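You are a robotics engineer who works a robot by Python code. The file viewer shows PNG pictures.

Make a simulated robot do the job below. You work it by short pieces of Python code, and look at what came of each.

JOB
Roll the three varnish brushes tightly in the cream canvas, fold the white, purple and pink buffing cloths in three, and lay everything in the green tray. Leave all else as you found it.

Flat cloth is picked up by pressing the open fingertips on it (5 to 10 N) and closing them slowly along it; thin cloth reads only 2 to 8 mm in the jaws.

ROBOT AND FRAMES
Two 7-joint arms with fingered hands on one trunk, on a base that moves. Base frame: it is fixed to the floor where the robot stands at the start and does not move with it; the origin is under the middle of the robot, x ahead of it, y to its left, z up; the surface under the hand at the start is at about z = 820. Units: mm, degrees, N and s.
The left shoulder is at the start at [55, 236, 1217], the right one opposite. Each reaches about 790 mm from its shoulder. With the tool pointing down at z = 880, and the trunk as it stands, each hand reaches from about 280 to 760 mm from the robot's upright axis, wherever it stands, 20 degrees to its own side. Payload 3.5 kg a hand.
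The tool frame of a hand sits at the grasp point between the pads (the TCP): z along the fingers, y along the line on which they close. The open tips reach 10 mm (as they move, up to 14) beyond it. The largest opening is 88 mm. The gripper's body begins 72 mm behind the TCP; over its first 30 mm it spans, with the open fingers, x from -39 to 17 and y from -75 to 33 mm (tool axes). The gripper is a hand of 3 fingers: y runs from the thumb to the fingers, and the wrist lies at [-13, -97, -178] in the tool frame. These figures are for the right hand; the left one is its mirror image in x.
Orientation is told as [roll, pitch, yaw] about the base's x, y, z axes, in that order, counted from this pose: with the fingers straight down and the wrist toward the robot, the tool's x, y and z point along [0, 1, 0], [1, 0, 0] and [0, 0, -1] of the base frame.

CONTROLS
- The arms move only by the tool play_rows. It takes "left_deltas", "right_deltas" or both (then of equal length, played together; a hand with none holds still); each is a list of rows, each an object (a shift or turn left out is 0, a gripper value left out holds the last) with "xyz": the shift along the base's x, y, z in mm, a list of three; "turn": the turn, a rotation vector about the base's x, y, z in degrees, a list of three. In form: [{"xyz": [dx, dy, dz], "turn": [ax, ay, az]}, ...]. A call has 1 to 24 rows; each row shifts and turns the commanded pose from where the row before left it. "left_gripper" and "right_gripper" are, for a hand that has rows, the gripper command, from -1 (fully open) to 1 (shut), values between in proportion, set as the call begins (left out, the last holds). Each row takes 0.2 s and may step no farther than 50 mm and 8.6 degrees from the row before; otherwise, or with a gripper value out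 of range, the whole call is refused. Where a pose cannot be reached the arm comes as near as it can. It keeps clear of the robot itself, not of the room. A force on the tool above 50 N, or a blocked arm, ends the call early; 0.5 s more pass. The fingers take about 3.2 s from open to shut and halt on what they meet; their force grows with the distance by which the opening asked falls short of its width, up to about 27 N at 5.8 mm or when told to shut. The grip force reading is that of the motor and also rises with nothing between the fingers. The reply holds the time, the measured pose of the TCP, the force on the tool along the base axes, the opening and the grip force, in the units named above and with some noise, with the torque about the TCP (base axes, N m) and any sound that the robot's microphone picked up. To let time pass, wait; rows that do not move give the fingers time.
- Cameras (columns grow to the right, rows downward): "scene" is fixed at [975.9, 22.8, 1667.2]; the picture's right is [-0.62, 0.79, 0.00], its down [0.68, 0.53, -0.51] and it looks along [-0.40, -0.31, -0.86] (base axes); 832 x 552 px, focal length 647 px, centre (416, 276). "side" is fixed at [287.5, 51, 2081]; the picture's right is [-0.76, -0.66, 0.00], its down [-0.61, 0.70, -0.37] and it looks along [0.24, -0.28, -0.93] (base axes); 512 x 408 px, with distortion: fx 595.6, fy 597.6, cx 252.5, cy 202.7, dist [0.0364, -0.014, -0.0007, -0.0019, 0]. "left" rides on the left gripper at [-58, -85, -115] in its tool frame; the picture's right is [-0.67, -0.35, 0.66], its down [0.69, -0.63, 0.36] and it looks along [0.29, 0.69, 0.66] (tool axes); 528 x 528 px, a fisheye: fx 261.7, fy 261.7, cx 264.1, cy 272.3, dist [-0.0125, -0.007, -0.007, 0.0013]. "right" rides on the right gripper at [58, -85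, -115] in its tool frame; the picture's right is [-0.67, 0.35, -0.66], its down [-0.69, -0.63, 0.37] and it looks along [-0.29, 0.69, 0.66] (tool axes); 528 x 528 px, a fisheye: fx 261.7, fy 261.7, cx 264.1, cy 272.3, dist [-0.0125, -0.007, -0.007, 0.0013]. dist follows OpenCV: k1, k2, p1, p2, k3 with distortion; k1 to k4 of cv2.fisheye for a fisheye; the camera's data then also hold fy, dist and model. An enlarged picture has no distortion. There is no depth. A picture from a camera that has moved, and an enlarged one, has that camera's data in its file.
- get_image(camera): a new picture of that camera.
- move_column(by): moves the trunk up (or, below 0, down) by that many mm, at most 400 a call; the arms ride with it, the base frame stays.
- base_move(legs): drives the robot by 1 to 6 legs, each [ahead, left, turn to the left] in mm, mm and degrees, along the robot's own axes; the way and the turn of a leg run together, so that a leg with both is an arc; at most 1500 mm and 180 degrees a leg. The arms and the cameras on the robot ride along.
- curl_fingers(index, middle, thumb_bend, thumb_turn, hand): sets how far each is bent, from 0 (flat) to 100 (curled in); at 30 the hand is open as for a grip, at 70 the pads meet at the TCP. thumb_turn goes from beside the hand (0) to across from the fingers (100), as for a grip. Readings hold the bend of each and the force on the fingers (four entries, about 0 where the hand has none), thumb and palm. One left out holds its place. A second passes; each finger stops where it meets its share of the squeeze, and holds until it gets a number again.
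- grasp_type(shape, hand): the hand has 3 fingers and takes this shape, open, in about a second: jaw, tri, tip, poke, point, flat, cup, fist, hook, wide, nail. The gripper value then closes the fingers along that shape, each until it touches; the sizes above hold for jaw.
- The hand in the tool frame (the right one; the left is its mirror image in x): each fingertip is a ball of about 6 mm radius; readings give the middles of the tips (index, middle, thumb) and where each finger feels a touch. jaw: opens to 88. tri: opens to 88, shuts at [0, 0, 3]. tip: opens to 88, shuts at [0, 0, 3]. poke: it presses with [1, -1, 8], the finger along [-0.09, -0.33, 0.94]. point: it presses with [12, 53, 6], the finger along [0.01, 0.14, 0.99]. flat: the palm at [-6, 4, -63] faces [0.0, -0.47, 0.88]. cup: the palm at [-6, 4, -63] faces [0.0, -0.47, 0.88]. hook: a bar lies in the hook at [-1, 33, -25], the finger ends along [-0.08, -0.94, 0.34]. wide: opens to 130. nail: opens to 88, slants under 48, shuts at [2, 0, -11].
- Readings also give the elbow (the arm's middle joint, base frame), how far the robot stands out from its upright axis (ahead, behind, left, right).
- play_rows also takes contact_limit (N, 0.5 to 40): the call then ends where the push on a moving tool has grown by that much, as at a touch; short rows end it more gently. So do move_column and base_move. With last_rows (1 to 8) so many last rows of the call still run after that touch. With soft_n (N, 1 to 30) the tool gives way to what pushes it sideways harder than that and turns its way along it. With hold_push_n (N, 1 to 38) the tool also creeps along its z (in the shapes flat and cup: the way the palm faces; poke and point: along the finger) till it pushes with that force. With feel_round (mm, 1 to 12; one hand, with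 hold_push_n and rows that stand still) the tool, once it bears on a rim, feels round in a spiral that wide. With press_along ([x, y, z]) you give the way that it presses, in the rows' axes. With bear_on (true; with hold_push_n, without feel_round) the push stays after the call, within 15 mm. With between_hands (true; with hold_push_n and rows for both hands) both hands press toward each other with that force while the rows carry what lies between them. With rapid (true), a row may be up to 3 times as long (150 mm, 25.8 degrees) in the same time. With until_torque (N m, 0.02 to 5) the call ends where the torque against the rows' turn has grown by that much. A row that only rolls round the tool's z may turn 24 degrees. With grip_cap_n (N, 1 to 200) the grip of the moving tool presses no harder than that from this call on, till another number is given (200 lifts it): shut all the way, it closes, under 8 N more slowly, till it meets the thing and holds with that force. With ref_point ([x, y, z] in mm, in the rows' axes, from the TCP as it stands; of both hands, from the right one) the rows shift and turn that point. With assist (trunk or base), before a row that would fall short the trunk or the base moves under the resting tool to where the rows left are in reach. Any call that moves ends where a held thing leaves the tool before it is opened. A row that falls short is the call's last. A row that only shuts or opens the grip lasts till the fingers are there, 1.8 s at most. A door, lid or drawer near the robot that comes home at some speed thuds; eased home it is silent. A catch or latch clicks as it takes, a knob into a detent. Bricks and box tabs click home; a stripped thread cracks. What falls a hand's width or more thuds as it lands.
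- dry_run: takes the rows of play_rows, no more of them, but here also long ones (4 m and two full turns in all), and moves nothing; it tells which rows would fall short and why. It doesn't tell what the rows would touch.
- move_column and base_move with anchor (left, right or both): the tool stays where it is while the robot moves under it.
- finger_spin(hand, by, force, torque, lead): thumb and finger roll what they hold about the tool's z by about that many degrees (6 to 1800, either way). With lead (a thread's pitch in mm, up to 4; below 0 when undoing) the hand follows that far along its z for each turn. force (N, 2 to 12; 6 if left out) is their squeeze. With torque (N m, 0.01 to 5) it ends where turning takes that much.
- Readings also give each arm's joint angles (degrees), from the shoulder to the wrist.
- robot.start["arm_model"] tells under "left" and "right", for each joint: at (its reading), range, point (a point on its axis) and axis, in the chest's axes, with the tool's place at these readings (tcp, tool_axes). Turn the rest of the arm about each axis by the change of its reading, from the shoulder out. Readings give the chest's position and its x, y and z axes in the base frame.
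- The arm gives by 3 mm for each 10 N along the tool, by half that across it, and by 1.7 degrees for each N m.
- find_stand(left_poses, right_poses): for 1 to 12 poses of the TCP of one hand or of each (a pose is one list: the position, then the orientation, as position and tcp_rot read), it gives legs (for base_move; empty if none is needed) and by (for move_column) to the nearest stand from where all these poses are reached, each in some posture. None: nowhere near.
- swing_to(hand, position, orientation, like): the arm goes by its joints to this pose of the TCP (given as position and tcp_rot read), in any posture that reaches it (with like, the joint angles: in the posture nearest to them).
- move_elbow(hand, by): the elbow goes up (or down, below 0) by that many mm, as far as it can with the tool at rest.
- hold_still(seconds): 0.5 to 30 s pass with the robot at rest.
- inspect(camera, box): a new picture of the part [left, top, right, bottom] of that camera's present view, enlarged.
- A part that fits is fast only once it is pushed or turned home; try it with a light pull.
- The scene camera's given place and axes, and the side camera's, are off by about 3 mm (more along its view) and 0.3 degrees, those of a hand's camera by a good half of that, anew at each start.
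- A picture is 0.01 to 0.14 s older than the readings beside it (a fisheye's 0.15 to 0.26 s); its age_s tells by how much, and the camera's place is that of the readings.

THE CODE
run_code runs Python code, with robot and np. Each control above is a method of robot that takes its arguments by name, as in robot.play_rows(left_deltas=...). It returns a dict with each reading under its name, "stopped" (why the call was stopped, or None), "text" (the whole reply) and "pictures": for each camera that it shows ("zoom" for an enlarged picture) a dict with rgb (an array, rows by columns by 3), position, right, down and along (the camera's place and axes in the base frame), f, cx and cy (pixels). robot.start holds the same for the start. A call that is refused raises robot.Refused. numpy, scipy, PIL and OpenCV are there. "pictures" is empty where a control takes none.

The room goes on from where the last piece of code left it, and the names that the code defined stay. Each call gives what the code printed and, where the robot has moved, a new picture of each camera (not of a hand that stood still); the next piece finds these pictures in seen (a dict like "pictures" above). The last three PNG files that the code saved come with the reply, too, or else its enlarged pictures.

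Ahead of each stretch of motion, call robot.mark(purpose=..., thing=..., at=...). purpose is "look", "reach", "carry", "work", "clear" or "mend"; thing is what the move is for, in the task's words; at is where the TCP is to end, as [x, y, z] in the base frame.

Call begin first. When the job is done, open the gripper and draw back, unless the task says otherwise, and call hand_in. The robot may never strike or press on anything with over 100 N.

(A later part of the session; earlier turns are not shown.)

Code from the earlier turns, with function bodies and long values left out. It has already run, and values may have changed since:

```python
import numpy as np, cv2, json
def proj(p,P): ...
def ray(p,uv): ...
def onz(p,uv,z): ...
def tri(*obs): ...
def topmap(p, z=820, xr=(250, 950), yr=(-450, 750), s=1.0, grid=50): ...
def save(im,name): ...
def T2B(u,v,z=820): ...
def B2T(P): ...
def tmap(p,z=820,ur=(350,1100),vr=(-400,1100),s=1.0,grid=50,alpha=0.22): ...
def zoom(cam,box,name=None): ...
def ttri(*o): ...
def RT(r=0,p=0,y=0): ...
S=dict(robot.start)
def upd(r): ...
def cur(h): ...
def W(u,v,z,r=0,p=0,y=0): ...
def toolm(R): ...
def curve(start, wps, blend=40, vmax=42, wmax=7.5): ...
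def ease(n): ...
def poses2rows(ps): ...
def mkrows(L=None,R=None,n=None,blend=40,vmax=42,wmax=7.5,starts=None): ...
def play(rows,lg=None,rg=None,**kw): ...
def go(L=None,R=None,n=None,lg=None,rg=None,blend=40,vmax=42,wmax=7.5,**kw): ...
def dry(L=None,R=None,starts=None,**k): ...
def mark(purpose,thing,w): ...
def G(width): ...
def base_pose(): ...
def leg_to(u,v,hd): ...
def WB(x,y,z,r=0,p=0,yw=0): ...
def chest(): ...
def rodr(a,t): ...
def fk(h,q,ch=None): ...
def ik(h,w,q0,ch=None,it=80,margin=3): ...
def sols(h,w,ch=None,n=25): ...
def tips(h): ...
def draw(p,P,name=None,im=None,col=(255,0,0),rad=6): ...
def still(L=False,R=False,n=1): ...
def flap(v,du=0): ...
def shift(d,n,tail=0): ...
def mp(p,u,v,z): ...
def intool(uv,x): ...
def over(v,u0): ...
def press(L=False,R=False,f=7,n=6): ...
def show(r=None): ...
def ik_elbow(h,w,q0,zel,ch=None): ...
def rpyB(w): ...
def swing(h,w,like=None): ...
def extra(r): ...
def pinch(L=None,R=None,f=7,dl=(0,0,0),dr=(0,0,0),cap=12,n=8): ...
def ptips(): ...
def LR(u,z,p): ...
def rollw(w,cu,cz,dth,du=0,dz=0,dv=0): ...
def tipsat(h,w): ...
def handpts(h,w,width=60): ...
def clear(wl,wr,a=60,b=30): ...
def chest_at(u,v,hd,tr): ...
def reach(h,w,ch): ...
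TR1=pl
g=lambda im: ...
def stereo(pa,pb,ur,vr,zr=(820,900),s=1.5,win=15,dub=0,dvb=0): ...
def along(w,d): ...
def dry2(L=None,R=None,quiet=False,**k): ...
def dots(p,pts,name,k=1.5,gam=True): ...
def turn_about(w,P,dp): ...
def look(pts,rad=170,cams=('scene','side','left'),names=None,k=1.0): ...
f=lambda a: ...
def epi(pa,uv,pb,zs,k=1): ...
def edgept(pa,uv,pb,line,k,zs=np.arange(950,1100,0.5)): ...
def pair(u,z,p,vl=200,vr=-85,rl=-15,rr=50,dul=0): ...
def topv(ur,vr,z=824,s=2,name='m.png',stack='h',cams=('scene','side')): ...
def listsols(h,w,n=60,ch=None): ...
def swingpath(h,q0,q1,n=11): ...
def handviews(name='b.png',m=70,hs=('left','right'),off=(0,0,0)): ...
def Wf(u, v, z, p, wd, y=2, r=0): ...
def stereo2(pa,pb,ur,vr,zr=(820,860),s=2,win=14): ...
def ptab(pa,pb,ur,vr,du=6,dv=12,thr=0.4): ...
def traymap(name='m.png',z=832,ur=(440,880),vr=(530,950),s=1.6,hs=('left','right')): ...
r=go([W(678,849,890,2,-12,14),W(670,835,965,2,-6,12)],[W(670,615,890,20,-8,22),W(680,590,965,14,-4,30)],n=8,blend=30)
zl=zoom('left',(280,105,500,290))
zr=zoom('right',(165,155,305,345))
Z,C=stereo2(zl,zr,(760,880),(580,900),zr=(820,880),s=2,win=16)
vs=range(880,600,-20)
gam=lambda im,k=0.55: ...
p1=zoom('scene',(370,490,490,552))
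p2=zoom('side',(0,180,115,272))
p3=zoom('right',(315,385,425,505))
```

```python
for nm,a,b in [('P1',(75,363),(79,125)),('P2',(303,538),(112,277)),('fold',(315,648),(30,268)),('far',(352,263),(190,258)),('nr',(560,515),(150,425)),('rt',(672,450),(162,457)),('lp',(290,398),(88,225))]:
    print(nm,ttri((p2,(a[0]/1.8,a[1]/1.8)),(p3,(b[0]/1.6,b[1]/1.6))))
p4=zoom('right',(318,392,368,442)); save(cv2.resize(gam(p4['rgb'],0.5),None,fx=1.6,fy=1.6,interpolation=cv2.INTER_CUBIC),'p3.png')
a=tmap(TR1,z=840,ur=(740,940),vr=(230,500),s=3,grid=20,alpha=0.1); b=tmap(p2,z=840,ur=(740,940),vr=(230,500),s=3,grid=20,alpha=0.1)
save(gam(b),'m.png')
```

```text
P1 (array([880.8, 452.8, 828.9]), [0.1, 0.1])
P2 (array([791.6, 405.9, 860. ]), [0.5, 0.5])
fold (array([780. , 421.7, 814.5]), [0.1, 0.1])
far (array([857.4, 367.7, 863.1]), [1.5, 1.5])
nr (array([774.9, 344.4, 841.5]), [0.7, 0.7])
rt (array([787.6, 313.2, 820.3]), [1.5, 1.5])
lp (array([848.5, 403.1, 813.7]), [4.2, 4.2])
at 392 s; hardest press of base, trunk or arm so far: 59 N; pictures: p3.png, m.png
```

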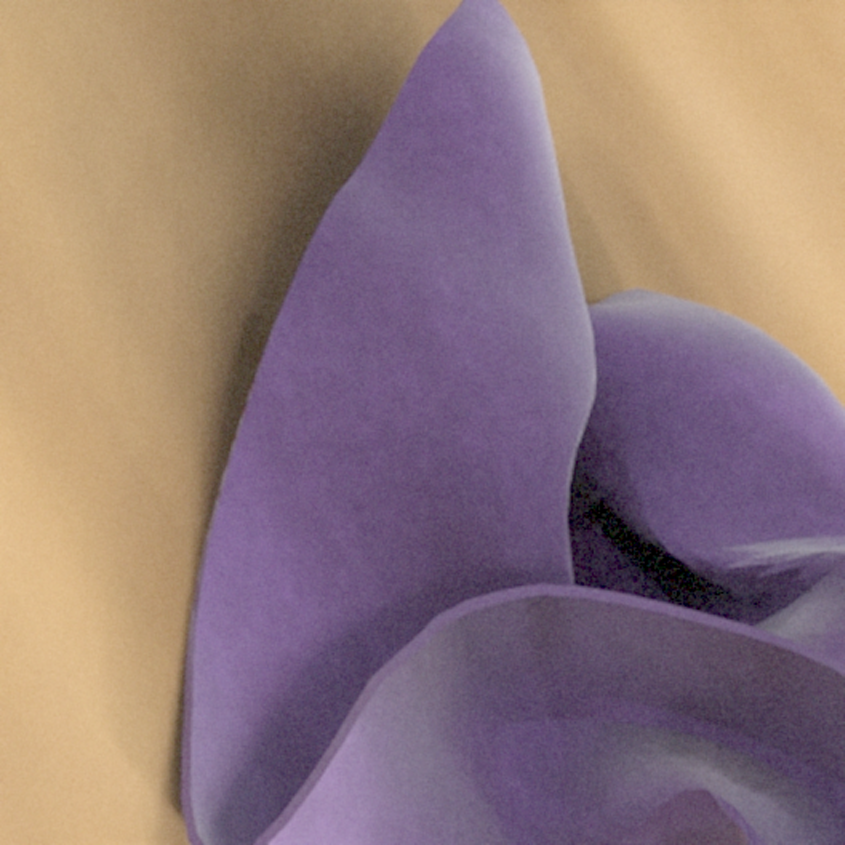

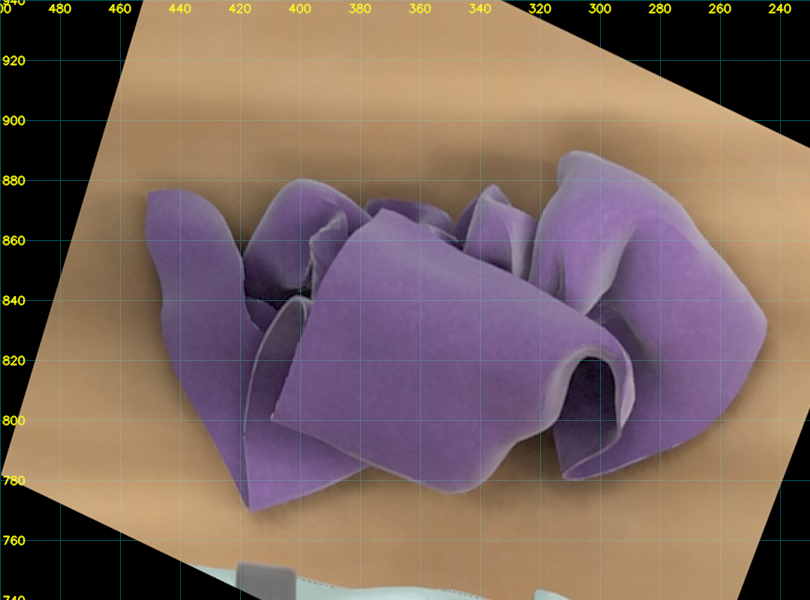

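```python
gP=W(797,389,866,0,-33,-55)
mark('reach','purple buffing cloth',gP)
r=upd(robot.base_move(legs=[leg_to(160,185,0)])); print(extra(r),base_pose()); show(r)
preP=W(765,437,893,0,-33,-55)
Lw=[W(800,490,950,0,-25,-42),preP]; Rw=[W(740,130,1000,10,-15,18),W(640,-20,1000,10,-25,30)]
if not r['stopped'] and dry2(Lw,Rw,n=14,blend=80):
    r=go(Lw,Rw,n=14,blend=80,lg=G(28),rg=G(40)); show(r); ptips()
    pl=robot.get_image(camera='left')['pictures']['left']; c=proj(pl,T2B(805,385,855))
    l1=zoom('left',(c[0]-75,c[1]-75,c[0]+75,c[1]+75)); save(cv2.resize(gam(l1['rgb'],0.5),None,fx=1.6,fy=1.6,interpolation=cv2.INTER_CUBIC),'l1.png')
    p2=zoom('side',(0,180,115,272)); save(cv2.resize(gam(p2['rgb']),None,fx=1.6,fy=1.6,interpolation=cv2.INTER_CUBIC),'p2.png')
```

```text
[] (np.float64(157.8977168909182), np.float64(186.5517649357289), np.float64(-0.20000000000000284))
left T [907.9 565.5 965.6] rpy [  2.   -5.7 -12.9] F [1.1 0.6 1.1] w 35.7 gf 0.0 elb [ 514.  588. 1071.]
right T [814.2 338.5 965.2] rpy [14.  -4.3  5.3] F [ 1.9 -0.9  0. ] w 35.5 gf 0.0 elb [ 551.   35. 1073.]
14 rows: every row is in reach
left T [766.  436.2 892.6] rpy [ -0.1 -33.  -54.9] F [-1.   1.8  1.4] w 27.1 gf 0.0 elb [397. 653. 932.]
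right T [640.4 -19.9 999.6] rpy [ 10.3 -24.9  29.6] F [ 2.2  1.4 -1.8] w 40.1 gf 0.1 elb [ 322. -346. 1096.]
left [[772.7, 417.5, 900.4], [784.3, 425.6, 900.4], [755.9, 449.1, 879.2]]
right [[658.8, -2.9, 1009.0], [667.6, -15.6, 1006.0], [620.3, -30.3, 986.7]]
at 398 s; hardest press of base, trunk or arm so far: 59 N; pictures: scene, right, left, side, l1.png, p2.png
```

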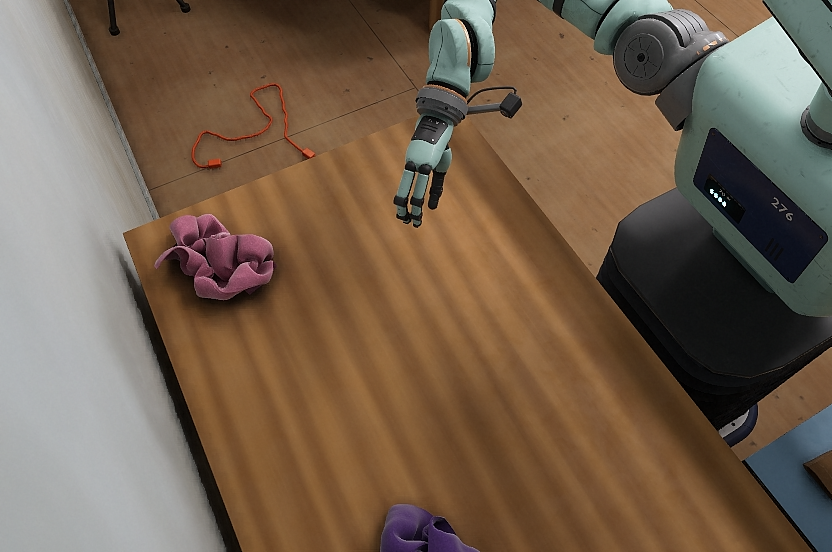

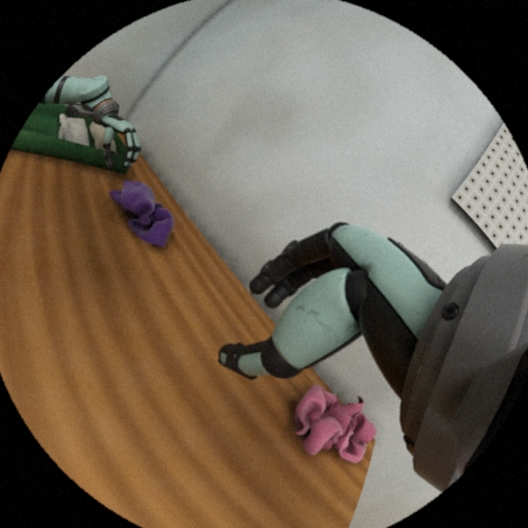

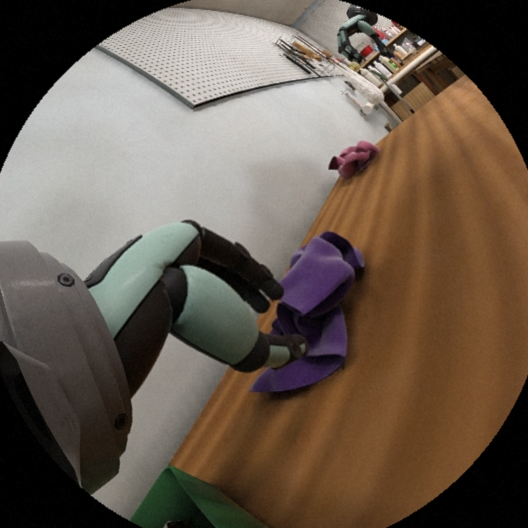

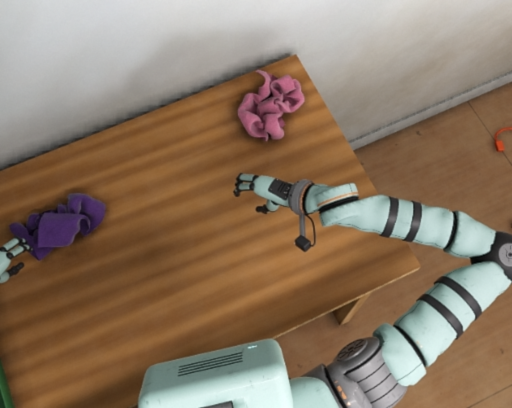

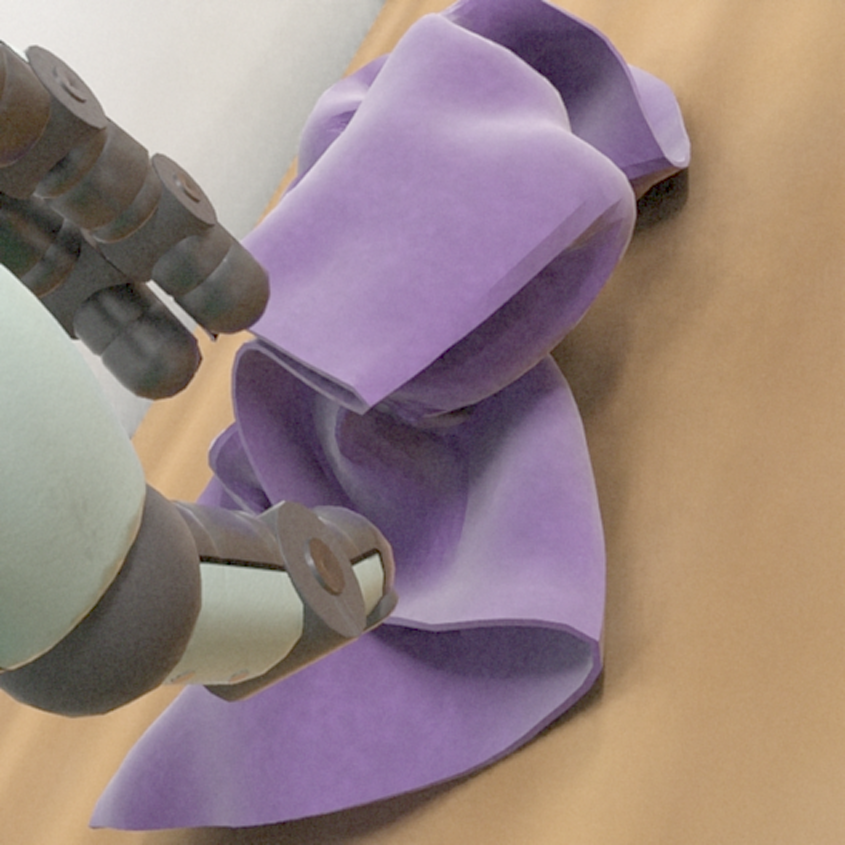

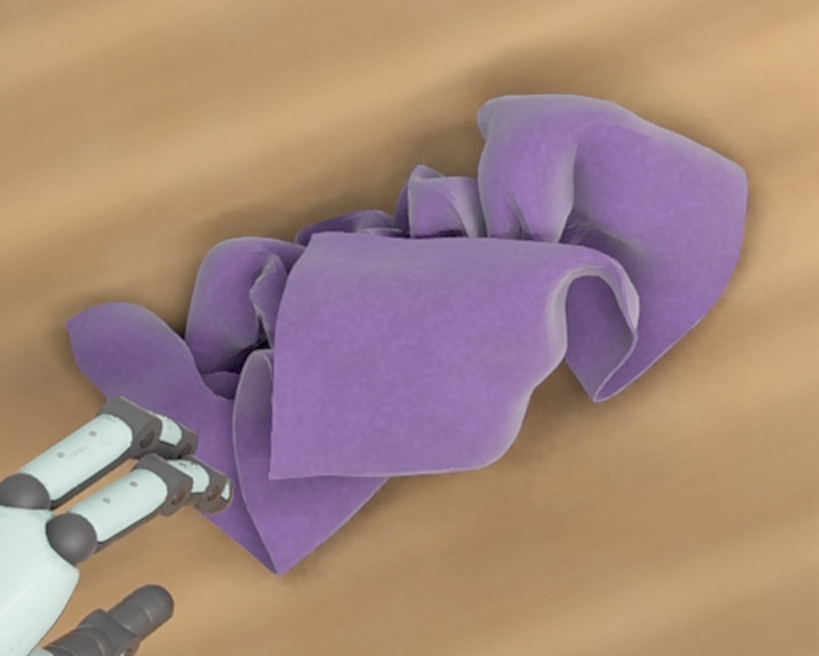

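```python
l2=zoom('left',(235,345,315,410)); save(cv2.resize(gam(l2['rgb'],0.5),None,fx=1.6,fy=1.6,interpolation=cv2.INTER_CUBIC),'l1.png')
k=1.6
print('P1',ttri((p2,(66/k,326/k)),(l1,(90/k,826/k))),ttri((p3,(79/k,125/k)),(l1,(90/k,826/k))))
print('fold',ttri((p2,(279/k,575/k)),(l1,(600/k,655/k))),ttri((p3,(30/k,268/k)),(l1,(600/k,655/k))))
print('P2',ttri((p2,(270/k,478/k)),(l1,(364/k,412/k))))
print('far',ttri((p2,(313/k,234/k)),(l1,(215/k,337/k))))
for uv in [(72,350),(80,375),(105,400)]: print('left edge',edgept(p2,(uv[0]/k,uv[1]/k),l1,[(90,826),(300,822)],k,np.arange(815,860,0.5)))
for uv in [(100,303),(140,305),(170,330),(190,360)]: print('far edge',edgept(p2,(uv[0]/k,uv[1]/k),l1,[(110,790),(185,688)],k,np.arange(815,870,0.5)))
print(S['left_joint angles'])
```

```text
P1 (array([876.4, 452.1, 836.1]), [0.4, 0.4]) (array([868.8, 455.9, 839.5]), [1.5, 1.5])
fold (array([775.8, 419.4, 824. ]), [0.5, 0.5]) (array([764.2, 430.3, 834.8]), [2.6, 2.6])
P2 (array([788.5, 404.3, 866. ]), [0.1, 0.1])
far (array([854.6, 366.9, 870.2]), [0.7, 0.7])
left edge [867.6 452.2 836.5]
left edge [858.7 452.4 836.5]
left edge [850.  449.1 831.5]
far edge [880.3 440.5 833.5]
far edge [874.1 429.4 834. ]
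far edge [860.1 422.7 838. ]
far edge [845.6 419.1 843. ]
[39.9, 57.1, -11.3, 89.8, 123.2, -58.5, -33.3]
at 398 s; hardest press of base, trunk or arm so far: 59 N; pictures: l1.png
```

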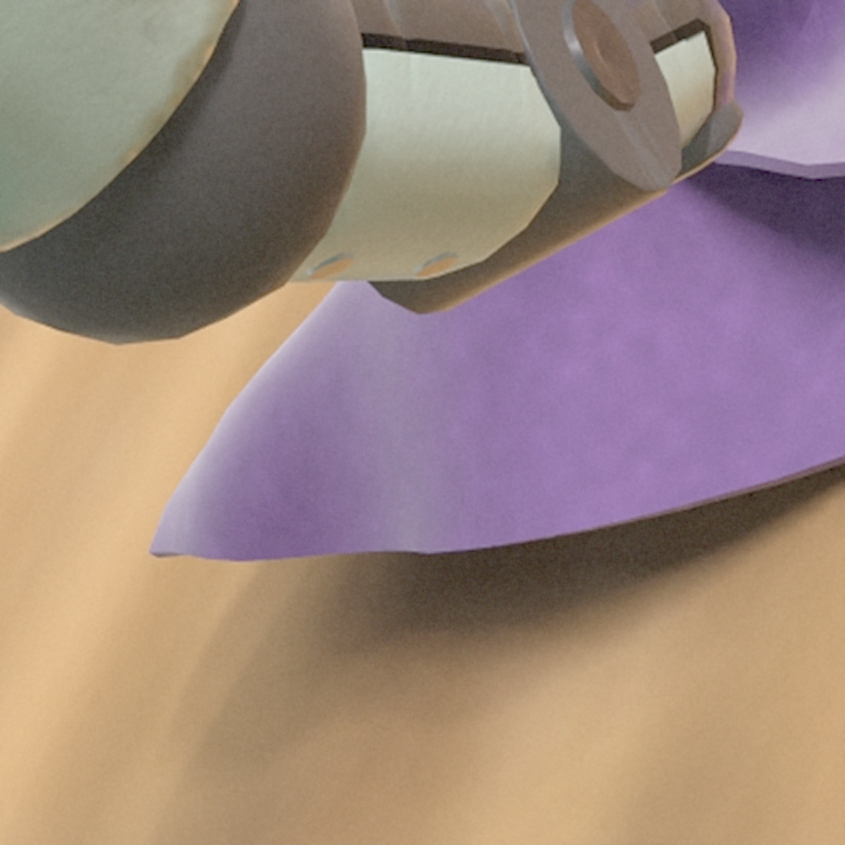

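```python
dP=np.array([np.cos(np.radians(-66)),np.sin(np.radians(-66))])
gP=W(862,435,839,0,-27,-66)
mark('reach','purple buffing cloth',gP)
r=upd(robot.move_elbow(hand='left',by=110)); show(r); print(extra(r))
Lw=[W(815,470,885,0,-30,-62),W(862-26*dP[0],435-26*dP[1],846,0,-27,-66),W(862-16*dP[0],435-16*dP[1],839.5,0,-27,-66),gP]
if dry2(Lw,None,n=13,blend=10):
    r=go(Lw,n=13,blend=10,lg=G(21)); show(r); ptips()
    pl=robot.get_image(camera='left')['pictures']['left']; c=proj(pl,cur('left')[0])
    l1=zoom('left',(c[0]-60,c[1]-60,c[0]+60,c[1]+60)); save(cv2.resize(gam(l1['rgb'],0.5),None,fx=1.6,fy=1.6,interpolation=cv2.INTER_CUBIC),'l1.png')
    p2=zoom('side',(0,195,80,265)); save(cv2.resize(gam(p2['rgb']),None,fx=1.4,fy=1.4,interpolation=cv2.INTER_CUBIC),'p2.png')
```

```text
left T [765.5 437.  892.5] rpy [ -0. -33. -55.] F [-0.7  1.1  0.3] w 27.1 gf 0.0 elb [ 404.  686. 1041.]
right T [640.2 -19.9 999.6] rpy [ 10.3 -24.9  29.7] F [ 2.2  1.5 -2.9] w 40.1 gf 0.0 elb [ 322. -346. 1096.]
[]
13 rows: every row is in reach
left T [862.4 435.2 839.9] rpy [  0.2 -27.  -66. ] F [ 0.6  0.4 -0.2] w 20.8 gf 0.1 elb [519. 550. 990.]
right T [640.4 -20.  999.7] rpy [ 10.3 -24.9  29.7] F [ 1.7 -0.1 -2.3] w 40.1 gf 0.1 elb [ 321. -346. 1096.]
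left [[863.4, 418.4, 845.1], [876.9, 424.6, 844.2], [856.6, 447.8, 830.5]]
right [[658.8, -3.0, 1009.1], [667.6, -15.6, 1006.1], [620.4, -30.4, 986.8]]
at 403 s; hardest press of base, trunk or arm so far: 59 N; pictures: scene, left, side, l1.png, p2.png
```

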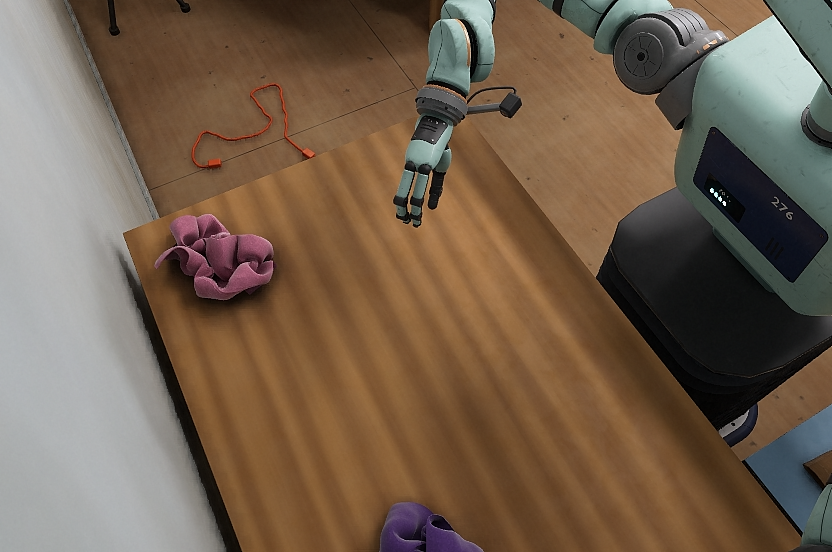

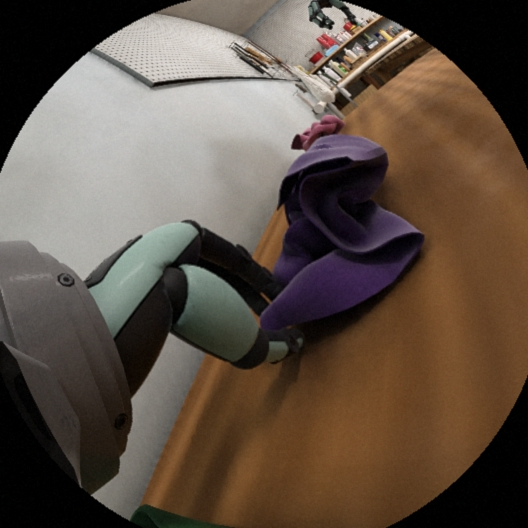

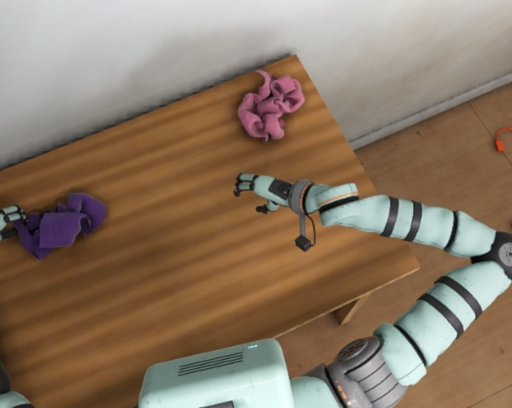

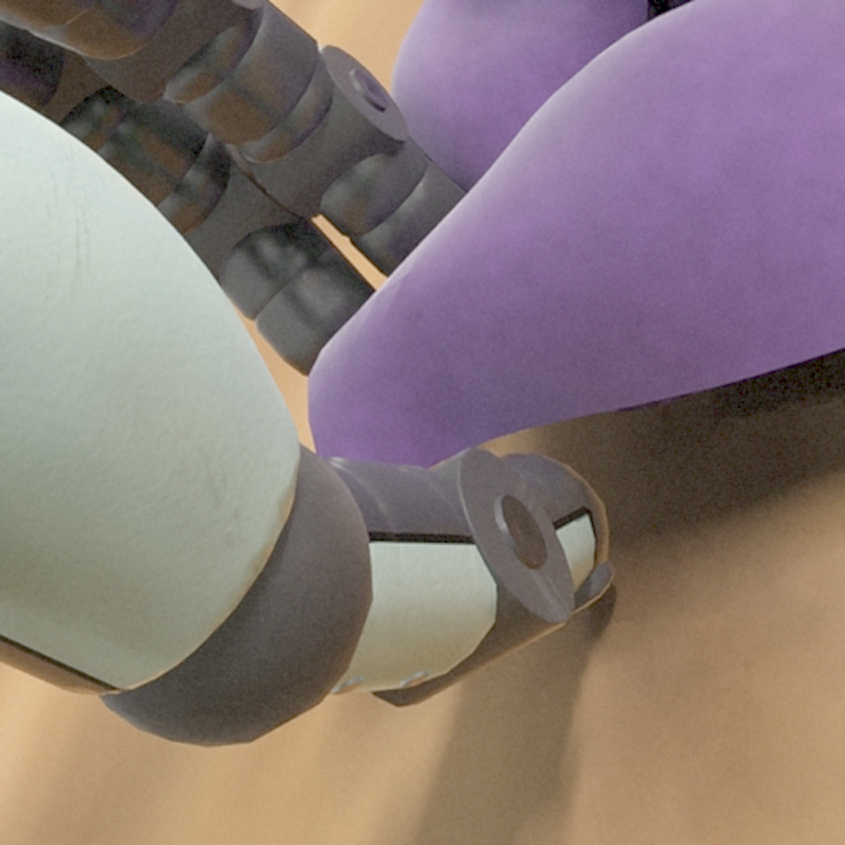

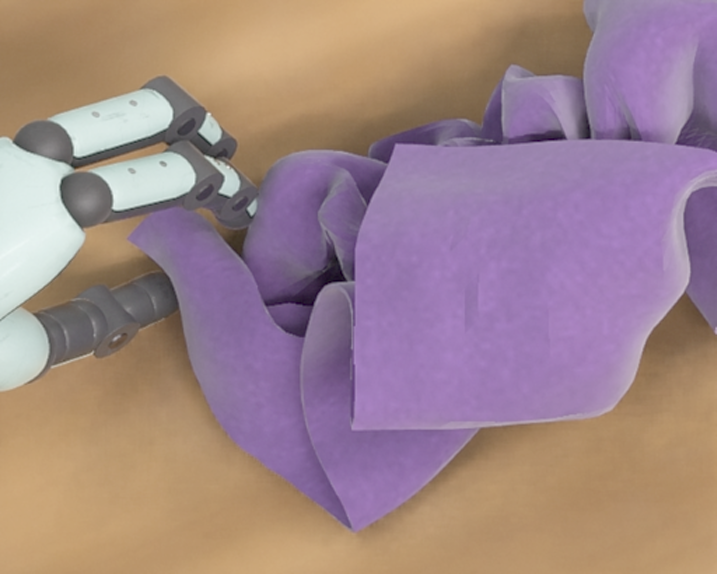

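```python
r=go([W(859,432.5,841,0,-27,-66)],n=6,lg=1,grip_cap_n=12); show(r); print(S['left_fingertips'])
pl=robot.get_image(camera='left')['pictures']['left']; c=proj(pl,cur('left')[0])
l1=zoom('left',(c[0]-60,c[1]-60,c[0]+60,c[1]+60)); a=gam(l1['rgb'],0.5)
mark('work','purple buffing cloth',W(680,200,1260))
r=go([W(852,430,885,0,-30,-66),W(820,405,975,0,-36,-64)],n=8); show(r)
l1=zoom('left',(c[0]-80,c[1]-80,c[0]+100,c[1]+100)); save(np.hstack([a,gam(l1['rgb'],0.5)]),'l1.png')
```

```text
left T [859.3 432.6 840.3] rpy [  0.2 -27.  -65.9] F [1.2 0.7 0.2] w 0.0 gf 12.2 elb [514. 557. 986.]
right T [640.5 -20.1 999.7] rpy [ 10.3 -24.9  29.7] F [ 1.8 -0.2 -2.3] w 40.1 gf 0.1 elb [ 321. -346. 1096.]
[[-5.9, 3.3, 3.9], [9.8, -2.4, 2.2], [2.5, -4.5, 3.4]]
left T [820.2 404.6 974.9] rpy [ -0.5 -35.9 -64.1] F [0.4 0.9 0.4] w 0.0 gf 12.1 elb [473. 621. 997.]
right T [640.5 -20.  999.7] rpy [ 10.3 -24.9  29.7] F [ 1.5  0.5 -1.9] w 40.1 gf 0.1 elb [ 322. -346. 1096.]
at 409 s; hardest press of base, trunk or arm so far: 59 N; pictures: scene, left, side, l1.png
```

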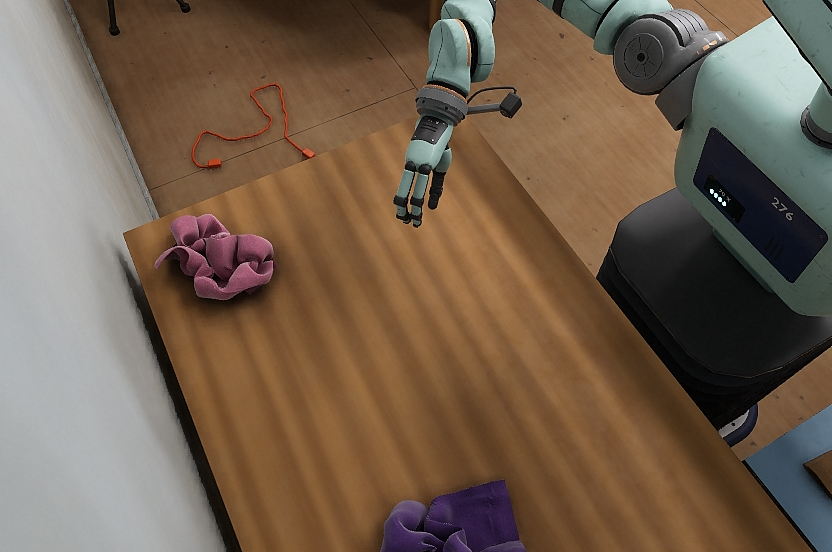

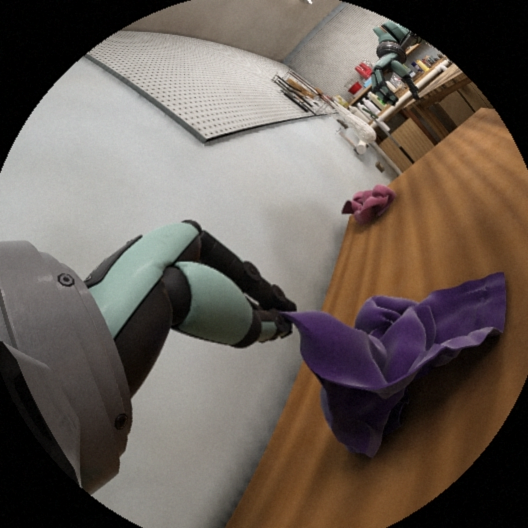

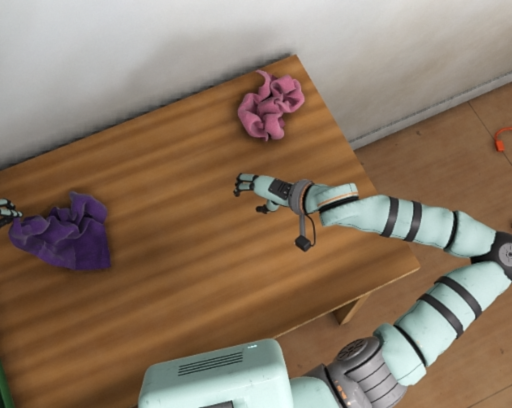

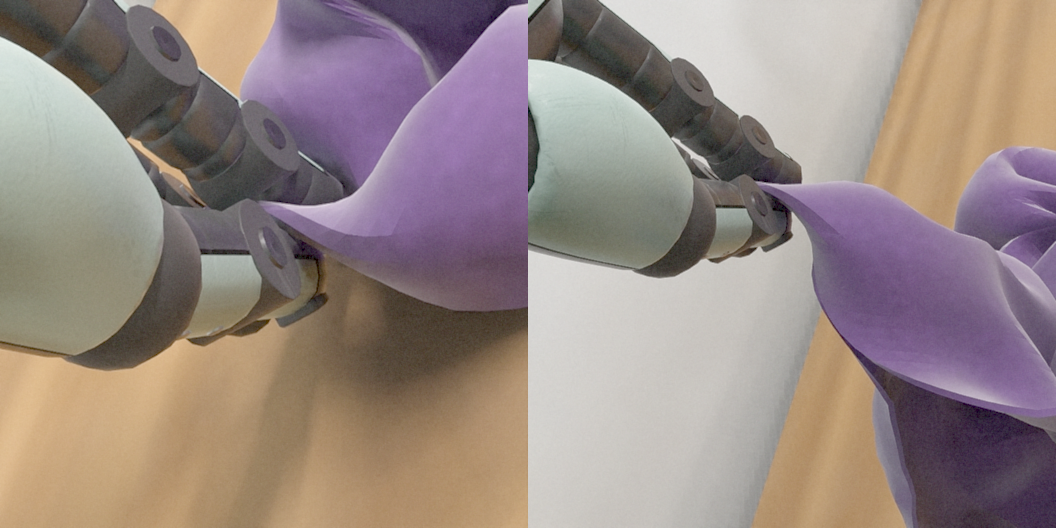

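```python
r=upd(robot.move_column(by=125,anchor='right')); show(r)
Lw=[W(760,330,1190,0,-42,-64),W(670,190,1262,0,-45,-65)]; Rw=[W(590,-100,1030,5,-30,45)]
if not r['stopped'] and dry2(Lw,Rw,n=12,blend=100):
    r=go(Lw,Rw,n=12,blend=100); show(r)
```

```text
left T [ 820.7  404.6 1098.9] rpy [ -0.3 -36.2 -64.2] F [-0.4  0.9 -1. ] w 0.0 gf 12.0 elb [ 471.  549. 1121.]
right T [640.  -20.6 998.6] rpy [ 10.2 -25.1  30.1] F [ 2.6 -1.6 -0.1] w 40.1 gf 0.1 elb [ 300. -325. 1115.]
12 rows: every row is in reach
left T [ 669.6  190.  1262.9] rpy [ -0.4 -44.8 -64.4] F [0.7 0.9 0.9] w 0.0 gf 12.0 elb [ 476.  542. 1124.]
right T [ 590.8  -99.9 1030.5] rpy [  4.9 -30.1  44.7] F [ 1.9 -0.7 -1.6] w 40.1 gf 0.1 elb [ 222. -352. 1158.]
at 415 s; hardest press of base, trunk or arm so far: 59 N; pictures: scene, right, left, side
```

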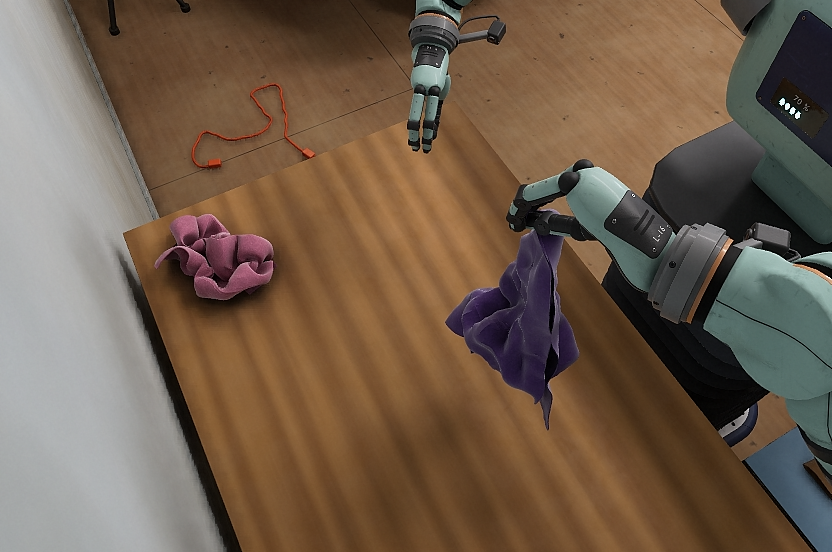

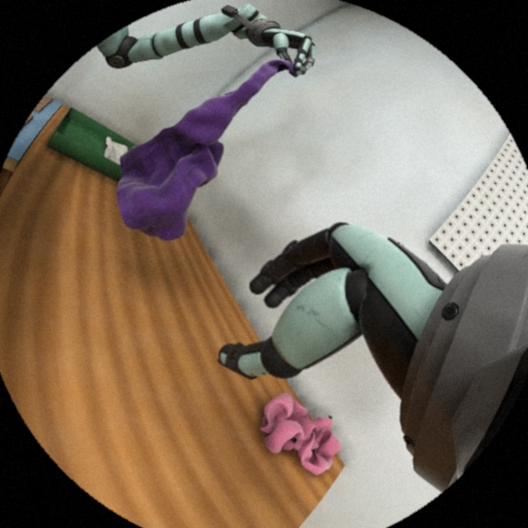

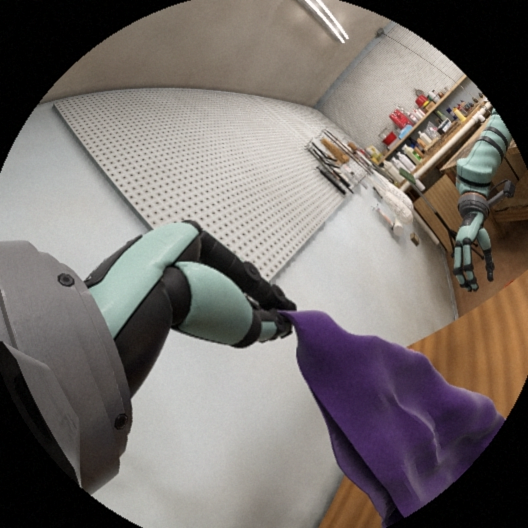

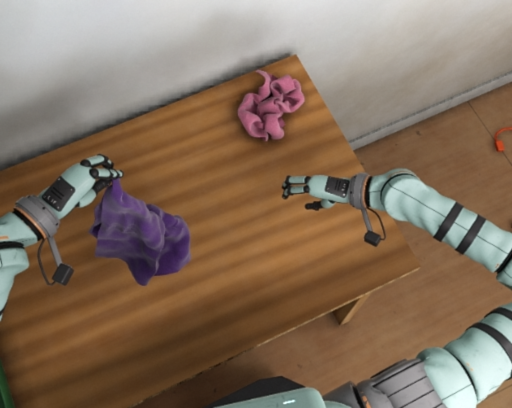

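```python
s1=zoom('scene',(425,220,605,440)); d1=zoom('side',(80,170,205,295)); r1=zoom('right',(105,45,305,250)); l1=zoom('left',(270,290,510,528))
save(gam(s1['rgb'],0.45)[:,150:700],'s1.png')
save(np.hstack([cv2.resize(gam(d1['rgb'],0.5)[:,50:460],(660,660),interpolation=cv2.INTER_CUBIC),cv2.resize(gam(l1['rgb'],0.5),(660,660),interpolation=cv2.INTER_CUBIC)]),'d1.png')
save(cv2.resize(gam(r1['rgb'],0.45),None,fx=1.7,fy=1.7,interpolation=cv2.INTER_CUBIC),'r1.png')
```

```text
at 419 s; hardest press of base, trunk or arm so far: 59 N; pictures: s1.png, d1.png, r1.png
```

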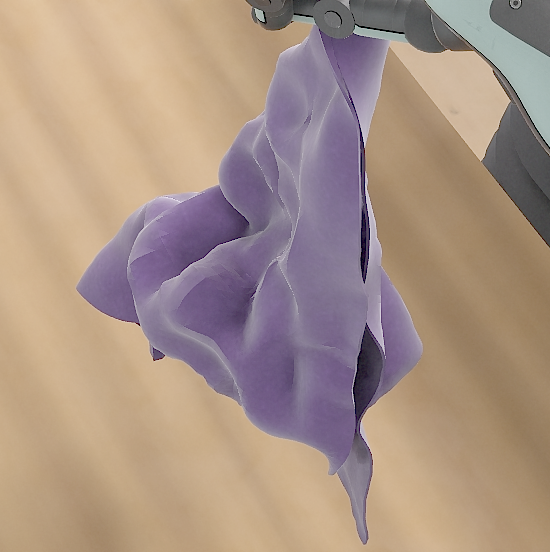

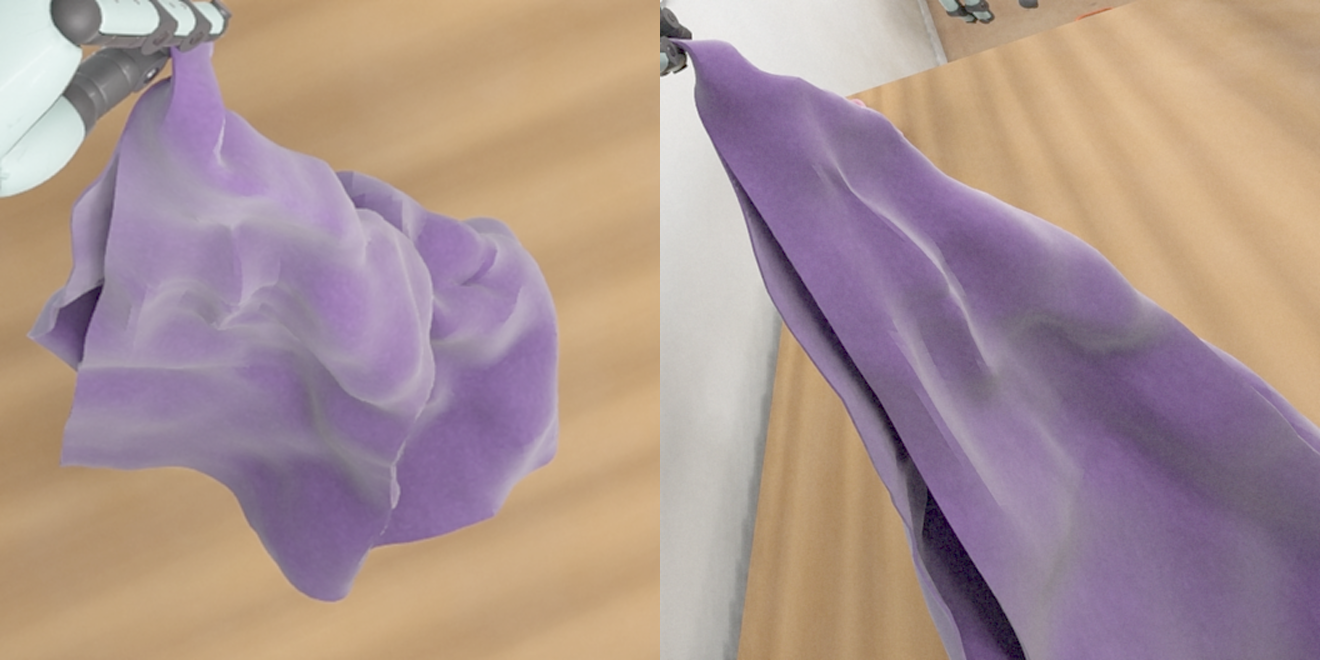

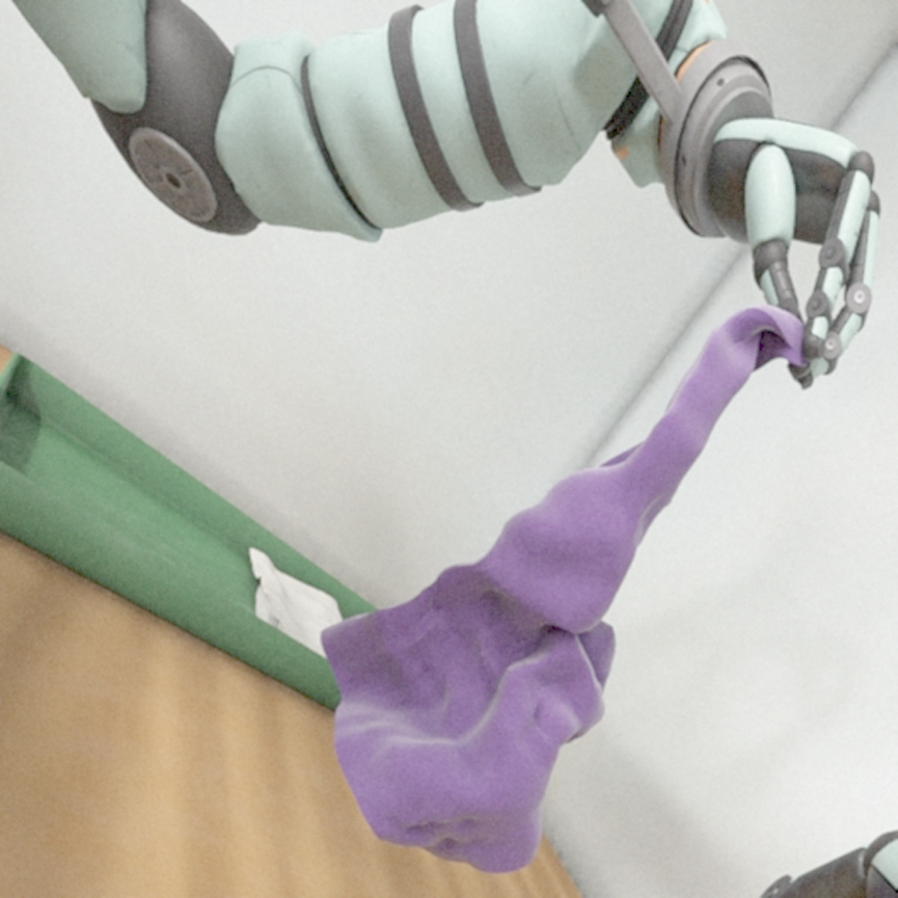

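```python
kd=660/410; fd=lambda a:(a[0]/kd+50,a[1]/kd); fs=lambda a:(a[0]+150,a[1]); fr=lambda a:(a[0]/1.7,a[1]/1.7)
print('D1',ttri((s1,fs((365,543))),(d1,fd((62,463)))))
print('D2',ttri((s1,fs((331,474))),(d1,fd((28,335)))))
print('lobe',ttri((s1,fs((422,355))),(d1,fd((335,600)))),ttri((r1,fr((323,632))),(d1,fd((335,600)))))
print('bottom',ttri((s1,fs((77,290))),(r1,fr((520,865)))))
def edgept2(pa,uv,pb,a,b,zs):
    return edgept(pa,uv,pb,[a,b],1,zs)
for uv in [(68,420),(80,368),(105,270)]: print('edge',edgept2(d1,fd(uv),s1,fs((355,420)),fs((365,543)),np.arange(900,1200,1.)))
for uv in [(120,466),(190,468),(235,495)]: print('bottom edge',edgept2(d1,fd(uv),s1,fs((372,470)),fs((365,543)),np.arange(900,1100,1.)))
```

```text
D1 (array([663.9, 297.6, 999.5]), [3.4, 3.4])
D2 (array([ 683.6,  282.4, 1071.6]), [2.0, 2.0])
lobe (array([582.4, 231.7, 974.1]), [5.4, 5.4]) (array([581.2, 226. , 986.3]), [0.5, 0.5])
bottom (array([697.6, 124.7, 954.3]), [1.0, 1.0])
edge [ 662.2  282.1 1042. ]
edge [ 662.7  268.  1079. ]
edge [ 663.3  242.8 1143. ]
bottom edge [ 644.7  273.3 1027. ]
bottom edge [ 628.4  250.5 1041. ]
bottom edge [ 617.7  241.1 1027. ]
at 419 s; hardest press of base, trunk or arm so far: 59 N; pictures: none, as the robot has not moved
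```

```python
Lw=[W(710,200,1262,0,-34,-15),W(750,210,1262,0,-25,35)]; Rw=[W(570,0,1025,50,-12,-10),W(555,95,1018,85,0,-55)]
q,e,pts=ik('right',Rw[-1],S['right_joint angles']); print(q.round(),e,B2T(pts[3]))
q,e,pts=ik('left',Lw[-1],S['left_joint angles']); print(q.round(),e,B2T(pts[3]))
if dry2(Lw,Rw,n=22,blend=100):
    mark('reach','purple buffing cloth',W(650,185,1015))
    r=go(Lw,Rw,n=22,blend=100,rg=G(44)); show(r); print(S['left_joint angles'],S['right_joint angles'])
```

```text
[  2.  22. -47. 136. 102.  76. -57.] 0.04207818639623153 [ 201.2096271  -148.61386622  917.12732392]
[  91.    2.  -24.   69.   53. -160.  126.] 0.07735500739842449 [ 501.39893944  325.03364504 1204.15807562]
22 rows: every row is in reach
left T [ 749.8  210.2 1262.6] rpy [  0.3 -25.2  34.8] F [-1.2  1.3  0.1] w 0.0 gf 11.7 elb [ 505.  334. 1212.]
right T [ 554.7   95.5 1019. ] rpy [ 85.   -0.3 -54.8] F [ 2.2  0.8 -3.8] w 43.3 gf 0.0 elb [143. -89. 908.]
[92.4, 4.7, -27.6, 69.6, 62.8, -165.3, 133.1] [-8.4, 10.2, -39.5, 135.8, 108.1, 59.0, -62.7]
at 425 s; hardest press of base, trunk or arm so far: 59 N; pictures: scene, right, left, side
```

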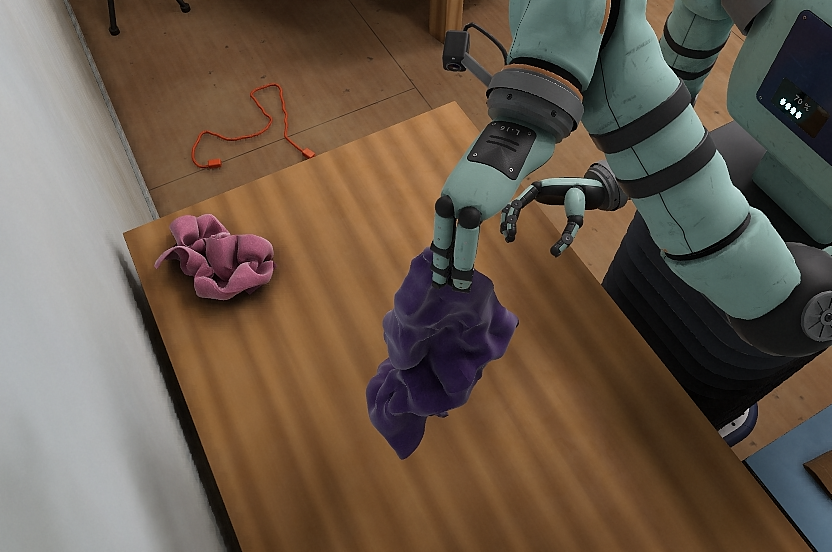

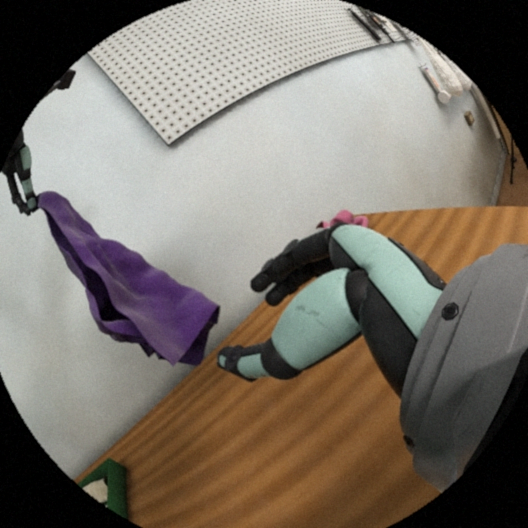

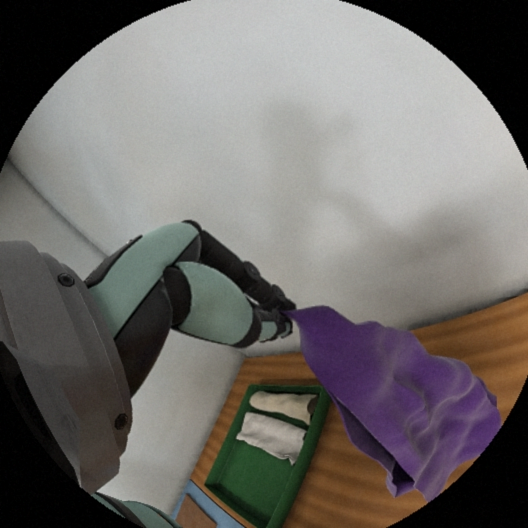

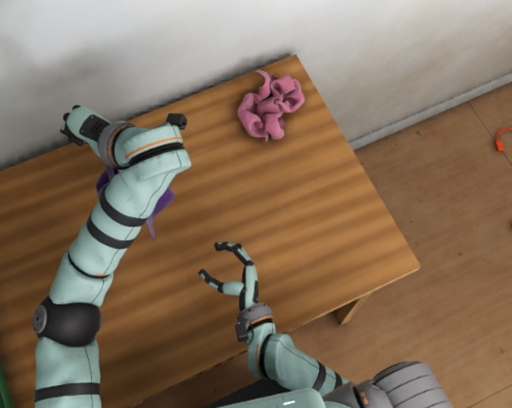

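```python
s1=zoom('scene',(440,260,560,380)); d1=zoom('side',(120,185,190,250)); r1=zoom('right',(75,245,235,395)); l1=zoom('left',(360,410,470,510))
save(np.hstack([gam(s1['rgb'],0.45)[:528,140:700],gam(l1['rgb'],0.5)]),'s1.png')
save(gam(d1['rgb'],0.5),'d1.png')
save(cv2.resize(gam(r1['rgb'],0.45),None,fx=1.7,fy=1.7,interpolation=cv2.INTER_CUBIC),'r1.png')
```

```text
at 427 s; hardest press of base, trunk or arm so far: 59 N; pictures: s1.png, d1.png, r1.png
```

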